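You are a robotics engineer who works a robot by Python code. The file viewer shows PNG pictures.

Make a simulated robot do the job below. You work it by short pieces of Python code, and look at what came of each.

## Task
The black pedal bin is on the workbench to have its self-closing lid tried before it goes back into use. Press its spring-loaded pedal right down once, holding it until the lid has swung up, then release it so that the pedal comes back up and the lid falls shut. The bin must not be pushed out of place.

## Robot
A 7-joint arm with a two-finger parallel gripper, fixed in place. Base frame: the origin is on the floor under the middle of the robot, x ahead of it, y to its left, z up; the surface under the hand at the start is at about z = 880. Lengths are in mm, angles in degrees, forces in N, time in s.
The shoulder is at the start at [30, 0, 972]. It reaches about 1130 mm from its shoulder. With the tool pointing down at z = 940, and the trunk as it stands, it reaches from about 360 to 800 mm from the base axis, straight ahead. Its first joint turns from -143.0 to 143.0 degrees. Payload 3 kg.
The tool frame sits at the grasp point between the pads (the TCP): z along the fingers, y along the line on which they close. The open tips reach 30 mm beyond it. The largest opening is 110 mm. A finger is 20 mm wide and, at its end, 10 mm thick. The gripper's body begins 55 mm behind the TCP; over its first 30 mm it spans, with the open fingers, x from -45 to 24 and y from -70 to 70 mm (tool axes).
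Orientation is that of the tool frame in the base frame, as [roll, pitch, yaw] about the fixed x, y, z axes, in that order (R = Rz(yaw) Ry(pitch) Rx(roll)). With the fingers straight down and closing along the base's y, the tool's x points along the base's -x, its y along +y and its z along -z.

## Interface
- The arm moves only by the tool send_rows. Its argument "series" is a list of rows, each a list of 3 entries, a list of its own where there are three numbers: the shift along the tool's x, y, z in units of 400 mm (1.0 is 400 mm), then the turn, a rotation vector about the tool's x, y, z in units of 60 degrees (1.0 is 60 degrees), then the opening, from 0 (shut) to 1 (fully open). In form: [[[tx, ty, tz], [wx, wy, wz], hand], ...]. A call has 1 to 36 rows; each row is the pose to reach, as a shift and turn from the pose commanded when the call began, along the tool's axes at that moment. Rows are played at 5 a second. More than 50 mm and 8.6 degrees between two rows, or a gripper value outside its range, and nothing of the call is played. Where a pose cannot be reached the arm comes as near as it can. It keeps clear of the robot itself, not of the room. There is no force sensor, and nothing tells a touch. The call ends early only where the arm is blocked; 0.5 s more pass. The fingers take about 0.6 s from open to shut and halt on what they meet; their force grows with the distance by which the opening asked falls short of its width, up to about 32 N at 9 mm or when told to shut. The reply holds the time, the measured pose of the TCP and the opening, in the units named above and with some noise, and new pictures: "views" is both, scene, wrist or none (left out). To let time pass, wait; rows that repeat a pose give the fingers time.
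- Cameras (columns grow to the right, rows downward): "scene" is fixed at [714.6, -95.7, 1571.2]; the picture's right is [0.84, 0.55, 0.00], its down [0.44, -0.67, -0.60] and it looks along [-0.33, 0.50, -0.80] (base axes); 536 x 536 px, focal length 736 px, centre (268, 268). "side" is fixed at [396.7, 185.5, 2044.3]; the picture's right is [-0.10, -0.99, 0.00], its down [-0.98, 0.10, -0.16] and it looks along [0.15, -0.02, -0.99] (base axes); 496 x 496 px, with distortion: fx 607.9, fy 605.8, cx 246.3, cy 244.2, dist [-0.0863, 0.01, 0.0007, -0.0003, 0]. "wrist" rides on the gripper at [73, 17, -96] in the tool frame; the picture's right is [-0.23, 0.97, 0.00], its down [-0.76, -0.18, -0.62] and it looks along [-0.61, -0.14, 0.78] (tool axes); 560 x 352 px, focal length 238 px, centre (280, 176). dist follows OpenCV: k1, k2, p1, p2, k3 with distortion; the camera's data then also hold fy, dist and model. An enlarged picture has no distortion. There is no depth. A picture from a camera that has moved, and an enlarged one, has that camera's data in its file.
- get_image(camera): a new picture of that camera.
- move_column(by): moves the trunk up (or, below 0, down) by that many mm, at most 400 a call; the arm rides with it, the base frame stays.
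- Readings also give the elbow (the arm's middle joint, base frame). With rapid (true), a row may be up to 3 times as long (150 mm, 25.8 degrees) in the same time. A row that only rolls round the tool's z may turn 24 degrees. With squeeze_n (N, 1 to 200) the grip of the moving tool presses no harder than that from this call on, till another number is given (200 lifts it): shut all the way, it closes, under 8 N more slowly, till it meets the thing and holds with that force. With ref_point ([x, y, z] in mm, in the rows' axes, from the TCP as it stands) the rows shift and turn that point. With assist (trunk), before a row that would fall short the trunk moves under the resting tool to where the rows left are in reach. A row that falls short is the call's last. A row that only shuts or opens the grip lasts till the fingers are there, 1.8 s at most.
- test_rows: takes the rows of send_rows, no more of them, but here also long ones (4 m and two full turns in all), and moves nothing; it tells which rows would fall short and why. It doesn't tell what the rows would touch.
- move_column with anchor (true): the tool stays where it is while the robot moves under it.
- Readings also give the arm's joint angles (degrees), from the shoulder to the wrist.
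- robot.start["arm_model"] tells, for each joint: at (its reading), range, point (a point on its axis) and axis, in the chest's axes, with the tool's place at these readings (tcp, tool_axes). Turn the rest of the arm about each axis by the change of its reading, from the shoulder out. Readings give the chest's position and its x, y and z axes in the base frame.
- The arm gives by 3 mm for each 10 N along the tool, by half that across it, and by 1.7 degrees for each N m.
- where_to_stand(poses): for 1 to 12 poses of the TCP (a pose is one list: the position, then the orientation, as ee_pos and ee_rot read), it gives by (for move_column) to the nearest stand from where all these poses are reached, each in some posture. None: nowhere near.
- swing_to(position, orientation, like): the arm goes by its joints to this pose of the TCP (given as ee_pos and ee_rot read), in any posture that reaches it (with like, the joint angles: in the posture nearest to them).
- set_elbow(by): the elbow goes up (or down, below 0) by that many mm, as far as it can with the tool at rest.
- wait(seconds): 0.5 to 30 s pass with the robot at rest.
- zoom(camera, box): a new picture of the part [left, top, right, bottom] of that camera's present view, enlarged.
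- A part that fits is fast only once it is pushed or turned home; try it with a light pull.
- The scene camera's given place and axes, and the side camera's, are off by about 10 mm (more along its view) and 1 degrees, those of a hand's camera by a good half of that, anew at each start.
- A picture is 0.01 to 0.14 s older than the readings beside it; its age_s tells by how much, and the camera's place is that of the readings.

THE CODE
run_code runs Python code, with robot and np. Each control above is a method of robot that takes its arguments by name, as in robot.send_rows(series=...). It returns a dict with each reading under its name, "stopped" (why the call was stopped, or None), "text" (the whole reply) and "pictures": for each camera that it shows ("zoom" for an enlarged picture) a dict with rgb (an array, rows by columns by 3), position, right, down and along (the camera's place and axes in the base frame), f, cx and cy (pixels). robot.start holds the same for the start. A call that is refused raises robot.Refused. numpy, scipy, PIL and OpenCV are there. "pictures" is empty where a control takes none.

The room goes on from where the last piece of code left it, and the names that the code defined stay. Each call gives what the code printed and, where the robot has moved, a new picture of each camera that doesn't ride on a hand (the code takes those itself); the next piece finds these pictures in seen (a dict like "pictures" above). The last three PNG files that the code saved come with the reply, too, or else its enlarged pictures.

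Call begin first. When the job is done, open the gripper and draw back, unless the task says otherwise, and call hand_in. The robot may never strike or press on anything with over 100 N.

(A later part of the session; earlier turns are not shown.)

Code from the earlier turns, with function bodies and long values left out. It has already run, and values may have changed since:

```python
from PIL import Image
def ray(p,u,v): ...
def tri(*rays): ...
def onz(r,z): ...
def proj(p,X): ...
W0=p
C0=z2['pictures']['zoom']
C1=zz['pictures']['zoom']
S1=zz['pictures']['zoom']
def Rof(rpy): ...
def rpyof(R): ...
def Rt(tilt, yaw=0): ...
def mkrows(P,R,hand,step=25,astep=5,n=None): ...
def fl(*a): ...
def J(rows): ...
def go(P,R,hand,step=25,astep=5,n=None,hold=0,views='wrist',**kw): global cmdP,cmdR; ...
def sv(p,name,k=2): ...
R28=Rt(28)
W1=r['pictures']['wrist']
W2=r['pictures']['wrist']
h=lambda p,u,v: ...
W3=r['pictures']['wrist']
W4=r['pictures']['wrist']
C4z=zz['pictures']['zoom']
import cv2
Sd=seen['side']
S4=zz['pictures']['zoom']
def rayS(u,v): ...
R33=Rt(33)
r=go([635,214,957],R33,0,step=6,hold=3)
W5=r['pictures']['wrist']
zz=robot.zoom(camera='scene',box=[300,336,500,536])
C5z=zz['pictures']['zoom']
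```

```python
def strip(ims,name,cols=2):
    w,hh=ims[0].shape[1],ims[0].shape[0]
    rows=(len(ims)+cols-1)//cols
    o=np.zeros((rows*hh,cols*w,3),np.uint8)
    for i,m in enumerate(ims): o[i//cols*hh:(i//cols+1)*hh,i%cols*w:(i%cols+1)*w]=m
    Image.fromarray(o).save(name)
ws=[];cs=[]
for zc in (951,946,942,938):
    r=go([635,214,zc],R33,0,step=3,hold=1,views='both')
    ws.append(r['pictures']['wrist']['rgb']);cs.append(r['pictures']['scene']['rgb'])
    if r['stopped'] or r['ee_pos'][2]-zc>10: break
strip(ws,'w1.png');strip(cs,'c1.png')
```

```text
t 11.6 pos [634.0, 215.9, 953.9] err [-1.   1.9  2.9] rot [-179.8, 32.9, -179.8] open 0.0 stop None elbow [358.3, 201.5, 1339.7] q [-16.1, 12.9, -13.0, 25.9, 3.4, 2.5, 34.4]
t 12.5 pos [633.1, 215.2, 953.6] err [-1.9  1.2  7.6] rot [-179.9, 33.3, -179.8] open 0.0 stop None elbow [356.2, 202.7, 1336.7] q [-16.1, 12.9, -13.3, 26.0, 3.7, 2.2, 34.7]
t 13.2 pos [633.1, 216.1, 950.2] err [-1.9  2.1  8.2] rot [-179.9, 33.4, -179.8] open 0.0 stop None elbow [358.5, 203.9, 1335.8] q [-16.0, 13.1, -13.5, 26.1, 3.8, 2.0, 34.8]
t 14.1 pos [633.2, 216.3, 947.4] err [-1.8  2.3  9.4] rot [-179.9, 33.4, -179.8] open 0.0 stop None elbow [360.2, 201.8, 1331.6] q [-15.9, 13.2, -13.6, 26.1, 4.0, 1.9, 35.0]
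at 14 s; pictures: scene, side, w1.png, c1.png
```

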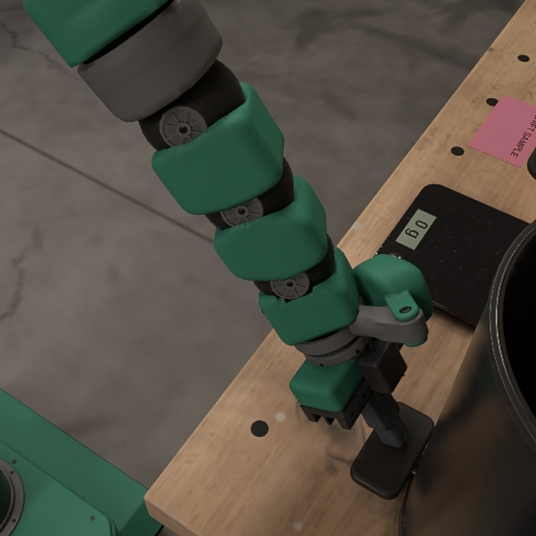

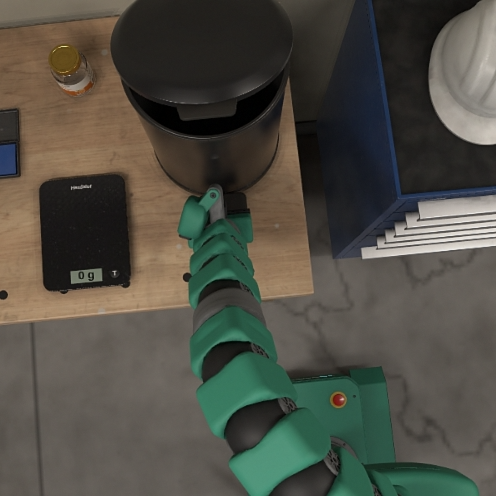

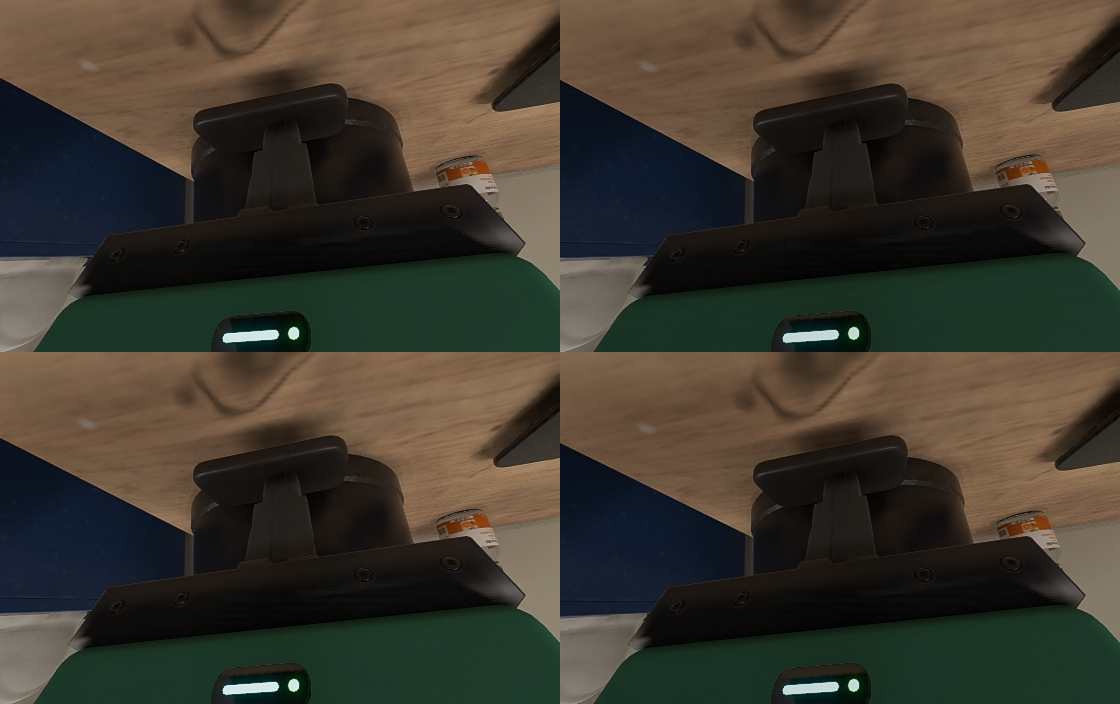

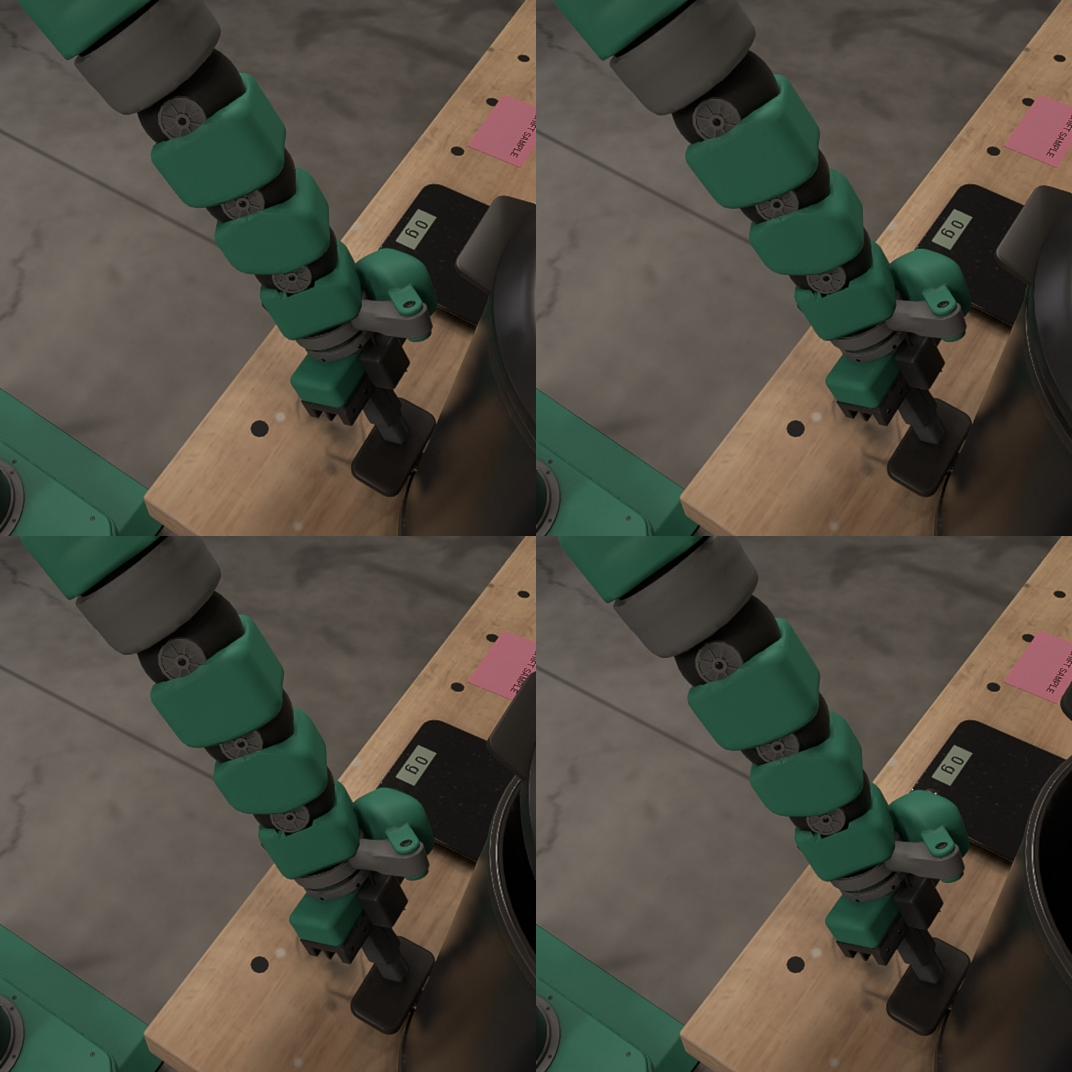

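```python
ws=[];cs=[];ss=[]
last=947.4
for zc in (934,930,926,922):
    r=go([635,214,zc],R33,0,step=2,hold=1,views='both')
    ws.append(r['pictures']['wrist']['rgb']);cs.append(r['pictures']['scene']['rgb'])
    ss.append(robot.get_image(camera='side')['pictures']['side']['rgb'])
    zm=r['ee_pos'][2]
    if r['stopped'] or zm-zc>15 or last-zm<1.0: break
    last=zm
strip(ws,'w1.png');strip(ss,'s1.png')
```

```text
t 15.0 pos [634.0, 216.0, 942.1] err [-1.   2.   8.1] rot [-179.9, 33.4, -179.8] open 0.0 stop None elbow [361.3, 205.5, 1329.7] q [-15.8, 13.3, -13.8, 26.1, 4.1, 1.7, 35.1]
t 16.0 pos [632.7, 216.2, 937.1] err [-2.3  2.2  7.1] rot [-179.9, 33.3, -179.7] open 0.0 stop None elbow [361.6, 206.5, 1327.2] q [-15.6, 13.5, -14.0, 26.1, 4.3, 1.6, 35.3]
t 16.9 pos [632.2, 216.4, 933.2] err [-2.8  2.4  7.2] rot [180.0, 33.2, -179.7] open 0.0 stop None elbow [364.6, 208.0, 1323.9] q [-15.6, 13.7, -14.0, 26.1, 4.3, 1.5, 35.2]
t 17.9 pos [634.5, 216.9, 926.1] err [-0.5  2.9  4.1] rot [-179.9, 33.2, -179.7] open 0.0 stop None elbow [364.3, 207.9, 1319.7] q [-15.3, 13.9, -14.4, 26.0, 4.6, 1.3, 35.6]
at 18 s; pictures: scene, side, w1.png, s1.png
```

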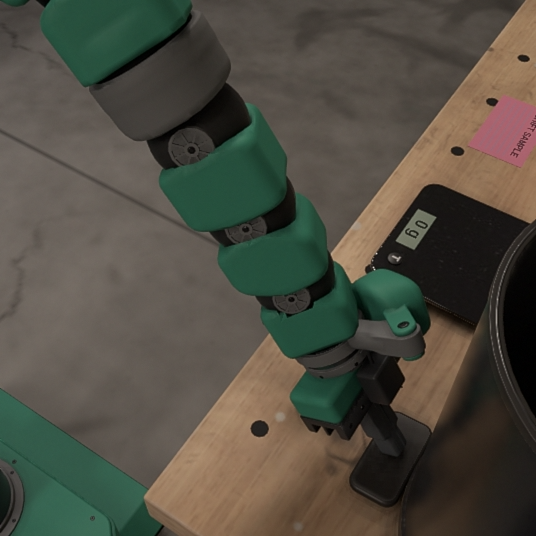

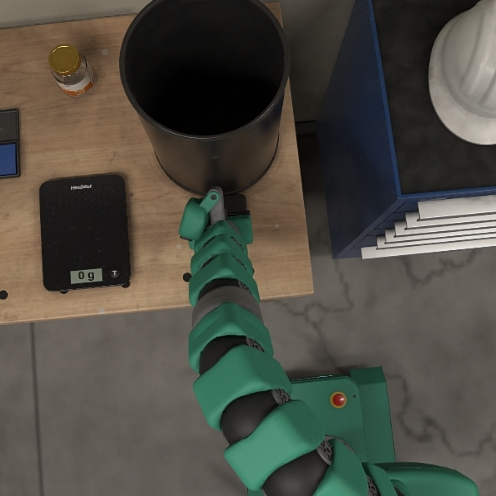

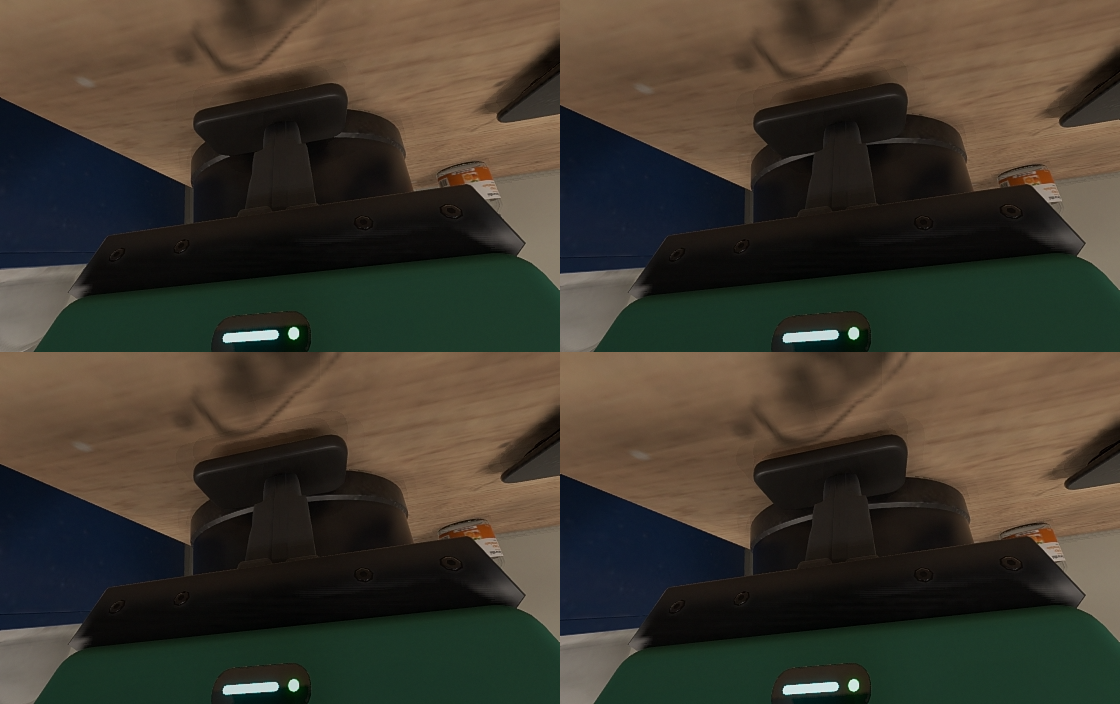

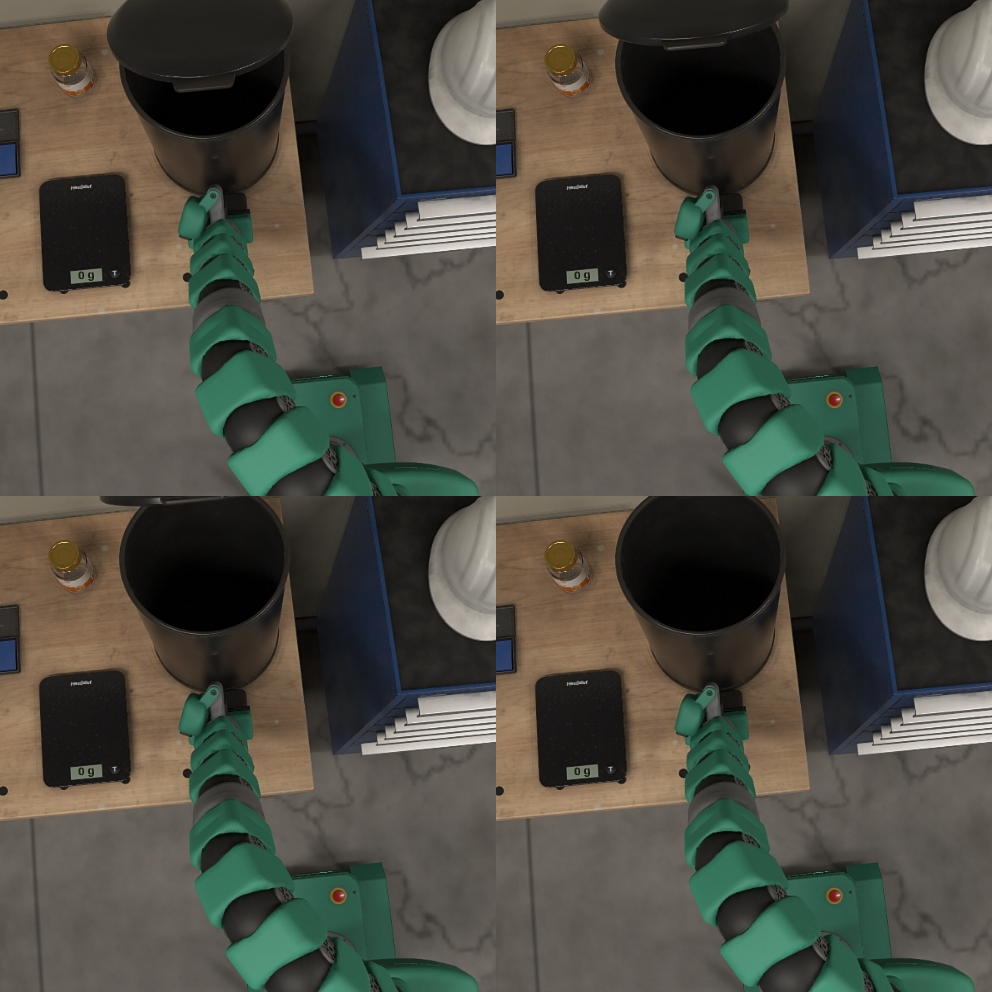

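```python
ws=[];cs=[]
for zc in (920,918,916,914,912):
    r=go([635,214,zc],R33,0,step=2,hold=2,views='both')
    ws.append(r['pictures']['wrist']['rgb']);cs.append(r['pictures']['scene']['rgb'])
    zm=r['ee_pos'][2]
    if r['stopped'] or zm-zc>8.5: break
strip(ws,'w1.png')
zz=robot.zoom(camera='scene',box=[300,336,500,536]);sv(zz['pictures']['zoom'],'z2.png',2)
```

```text
t 18.6 pos [633.4, 215.5, 926.3] err [-1.6  1.5  6.3] rot [-180.0, 33.4, -179.8] open 0.0 stop None elbow [366.0, 207.4, 1313.3] q [-15.3, 13.9, -14.5, 26.1, 4.7, 1.1, 35.7]
t 19.3 pos [633.3, 215.5, 926.2] err [-1.7  1.5  8.2] rot [179.9, 33.6, -179.8] open 0.0 stop None elbow [362.2, 205.9, 1316.0] q [-15.3, 13.9, -14.5, 26.1, 4.8, 1.1, 35.8]
t 20.0 pos [633.2, 215.5, 926.2] err [-1.8  1.5 10.2] rot [-180.0, 33.7, -179.7] open 0.0 stop None elbow [363.6, 210.3, 1319.2] q [-15.2, 13.9, -14.7, 26.2, 4.9, 1.0, 35.9]
at 20 s; pictures: scene, side, w1.png, z2.png
```

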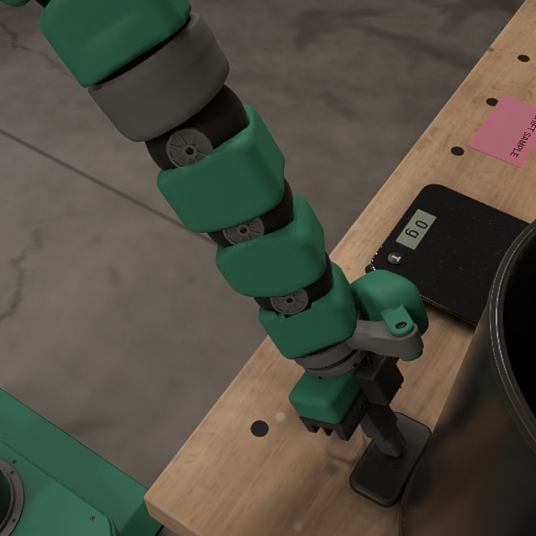

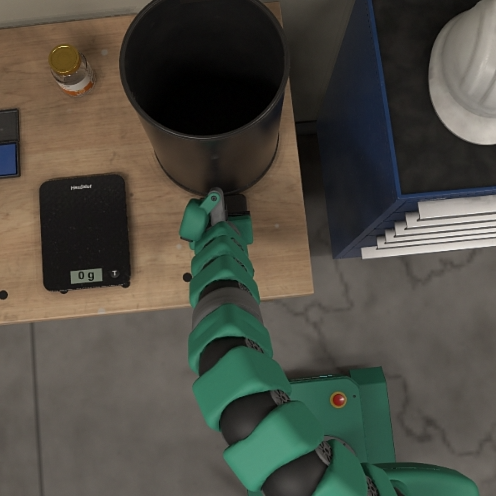

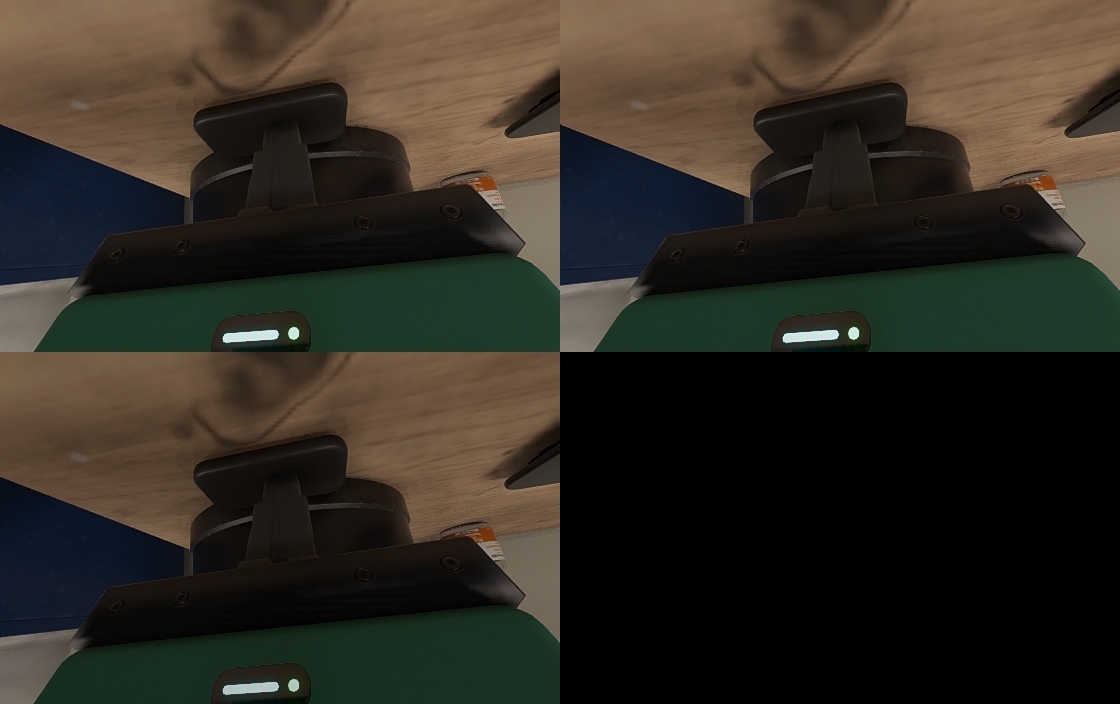

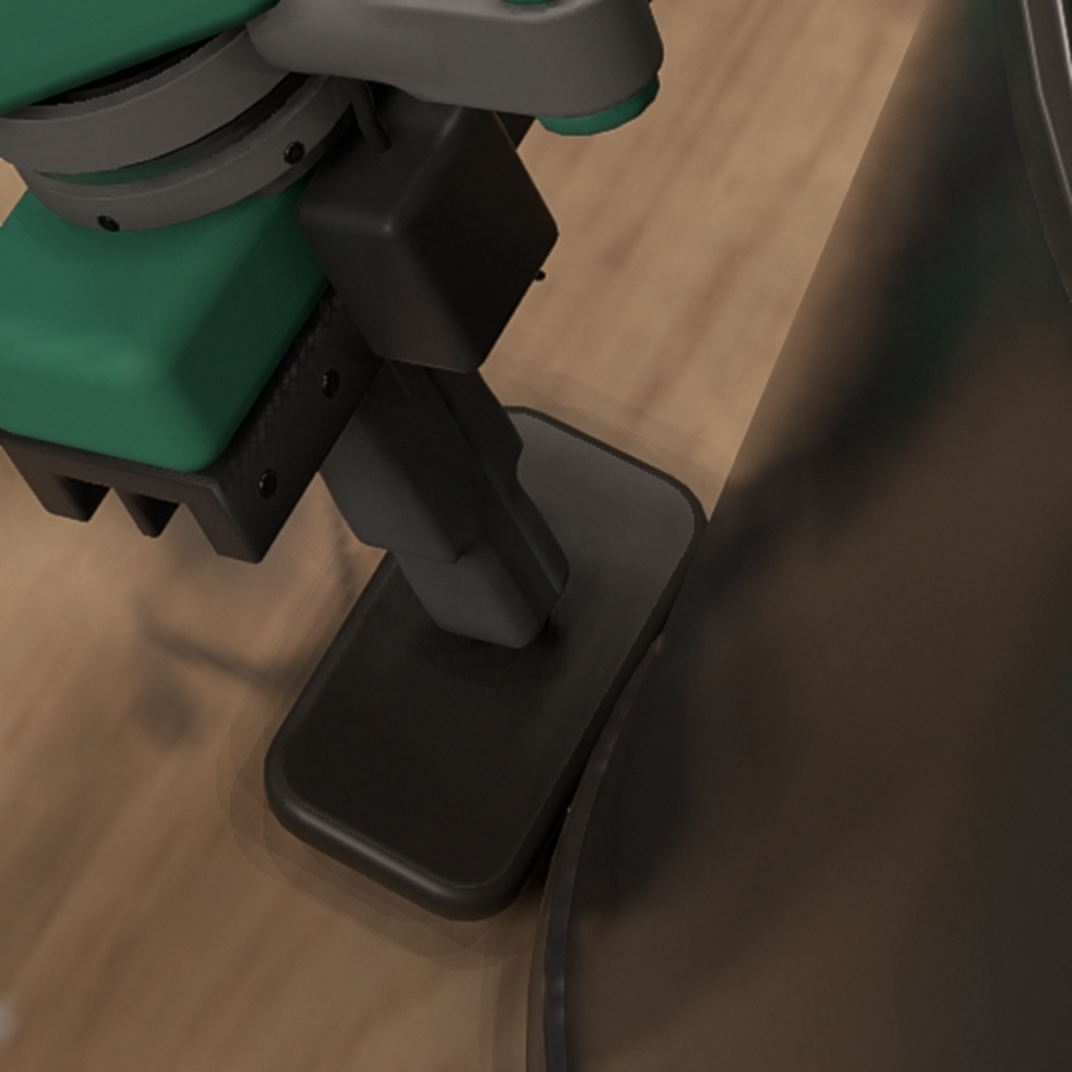

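```python
r=robot.wait(seconds=1.5);print(r['ee_pos'])
r=go([634,214,965],R33,0,step=4,hold=0,views='both')
r=go([615,214,990],R33,0,step=10,hold=1,views='both')
r=robot.wait(seconds=2)
zz=robot.zoom(camera='scene',box=[320,350,500,530]);C9=zz['pictures']['zoom']
strip([C0['rgb'],C9['rgb']],'cmp.png')
```

```text
[633.2, 215.5, 926.2]
t 24.6 pos [633.7, 215.0, 965.9] err [-0.3  1.   0.9] rot [-179.9, 33.0, -179.7] open 0.0 stop None elbow [353.8, 196.9, 1348.9] q [-16.4, 12.5, -12.5, 25.9, 3.4, 2.9, 33.5]
t 25.7 pos [612.7, 216.2, 991.3] err [-2.3  2.2  1.3] rot [-179.9, 33.0, -179.7] open 0.0 stop None elbow [330.8, 197.2, 1372.0] q [-18.6, 11.0, -11.7, 26.9, 3.5, 3.2, 33.0]
at 28 s; pictures: scene, side, cmp.png
```

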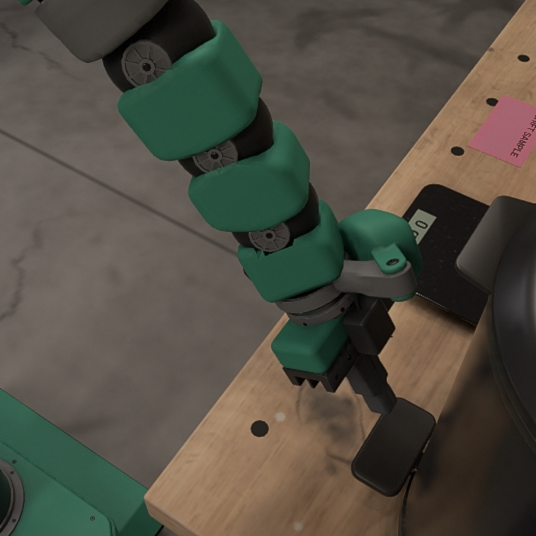

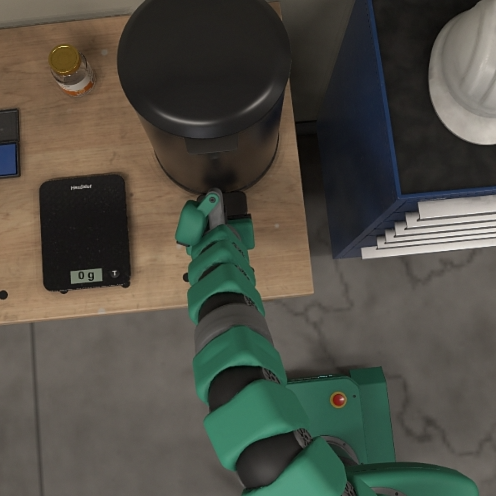

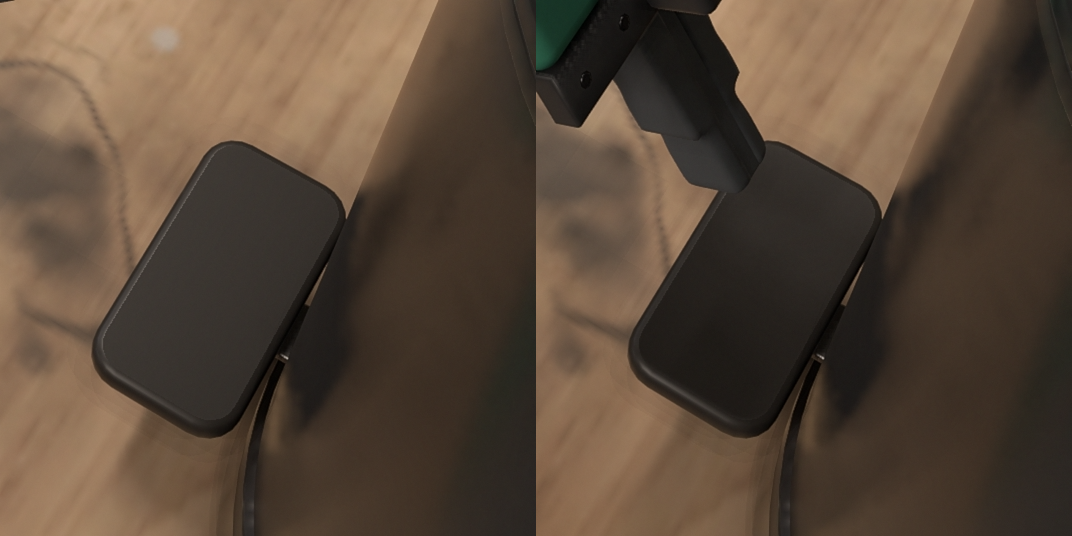

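```python
r=go([540,230,1060],R28,0,step=20,views='none')
r=go([510,320,1160],Rt(15),1,step=25,hold=3,views='none')
a=robot.zoom(camera='scene',box=[336,160,536,360])['pictures']['zoom']
b=robot.zoom(camera='side',box=[90,0,320,230])['pictures']['zoom']
strip([C1['rgb'],a['rgb']],'cmp1.png');strip([S1['rgb'],b['rgb']],'cmp2.png')
```

```text
t 29.4 pos [538.2, 231.1, 1060.4] err [-1.8  1.1  0.4] rot [179.8, 28.1, -179.9] open 0.0 stop None elbow [260.9, 184.1, 1438.2] q [-25.5, 6.7, -9.3, 28.2, 4.3, 7.5, 31.9]
t 31.5 pos [509.1, 320.4, 1160.6] err [-0.9  0.4  0.6] rot [179.9, 15.0, -179.8] open 110.0 stop None elbow [252.3, 208.9, 1480.1] q [-28.3, 7.9, -8.3, 19.7, 7.0, 21.5, 34.4]
at 32 s; pictures: scene, side, cmp1.png, cmp2.png
```

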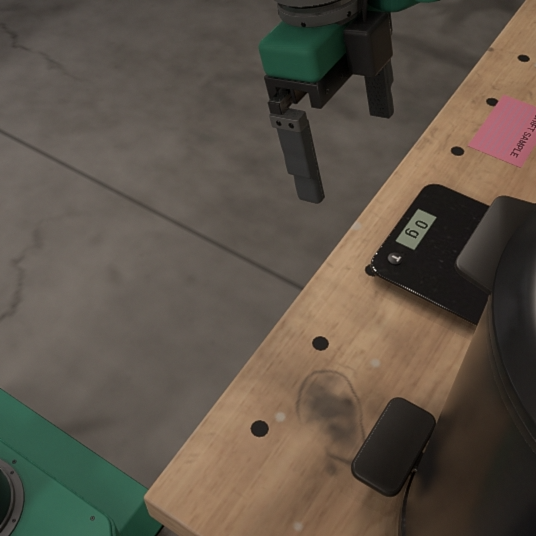

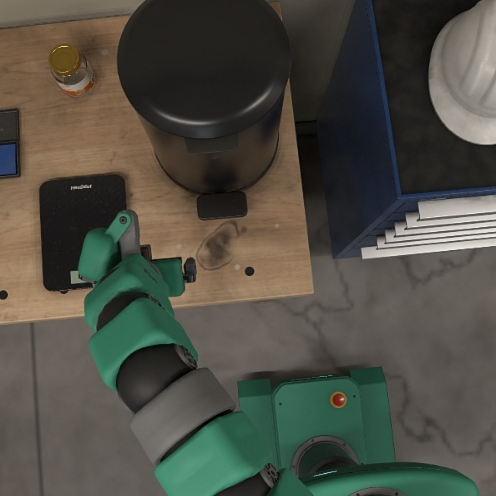

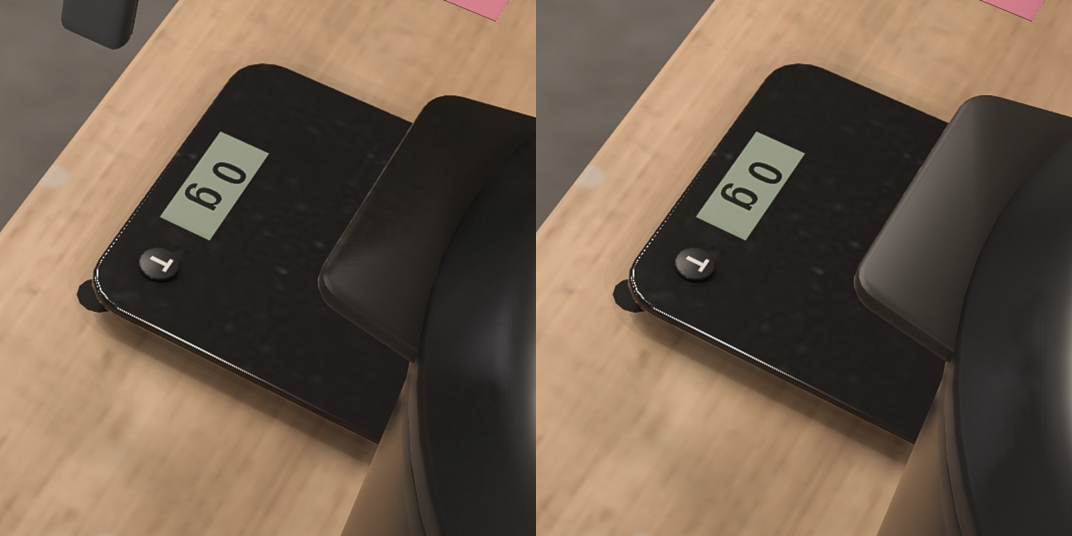

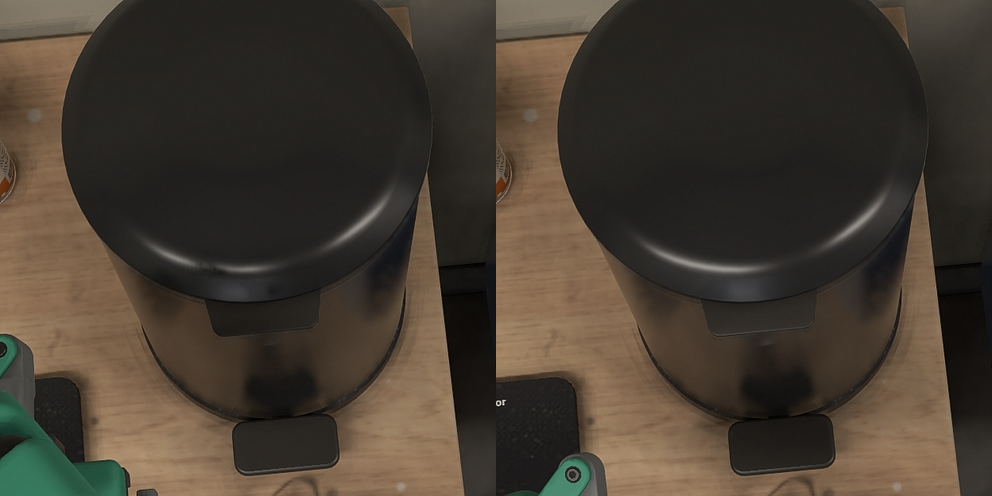

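Request:
hand_in()

```text
Handed in.
```

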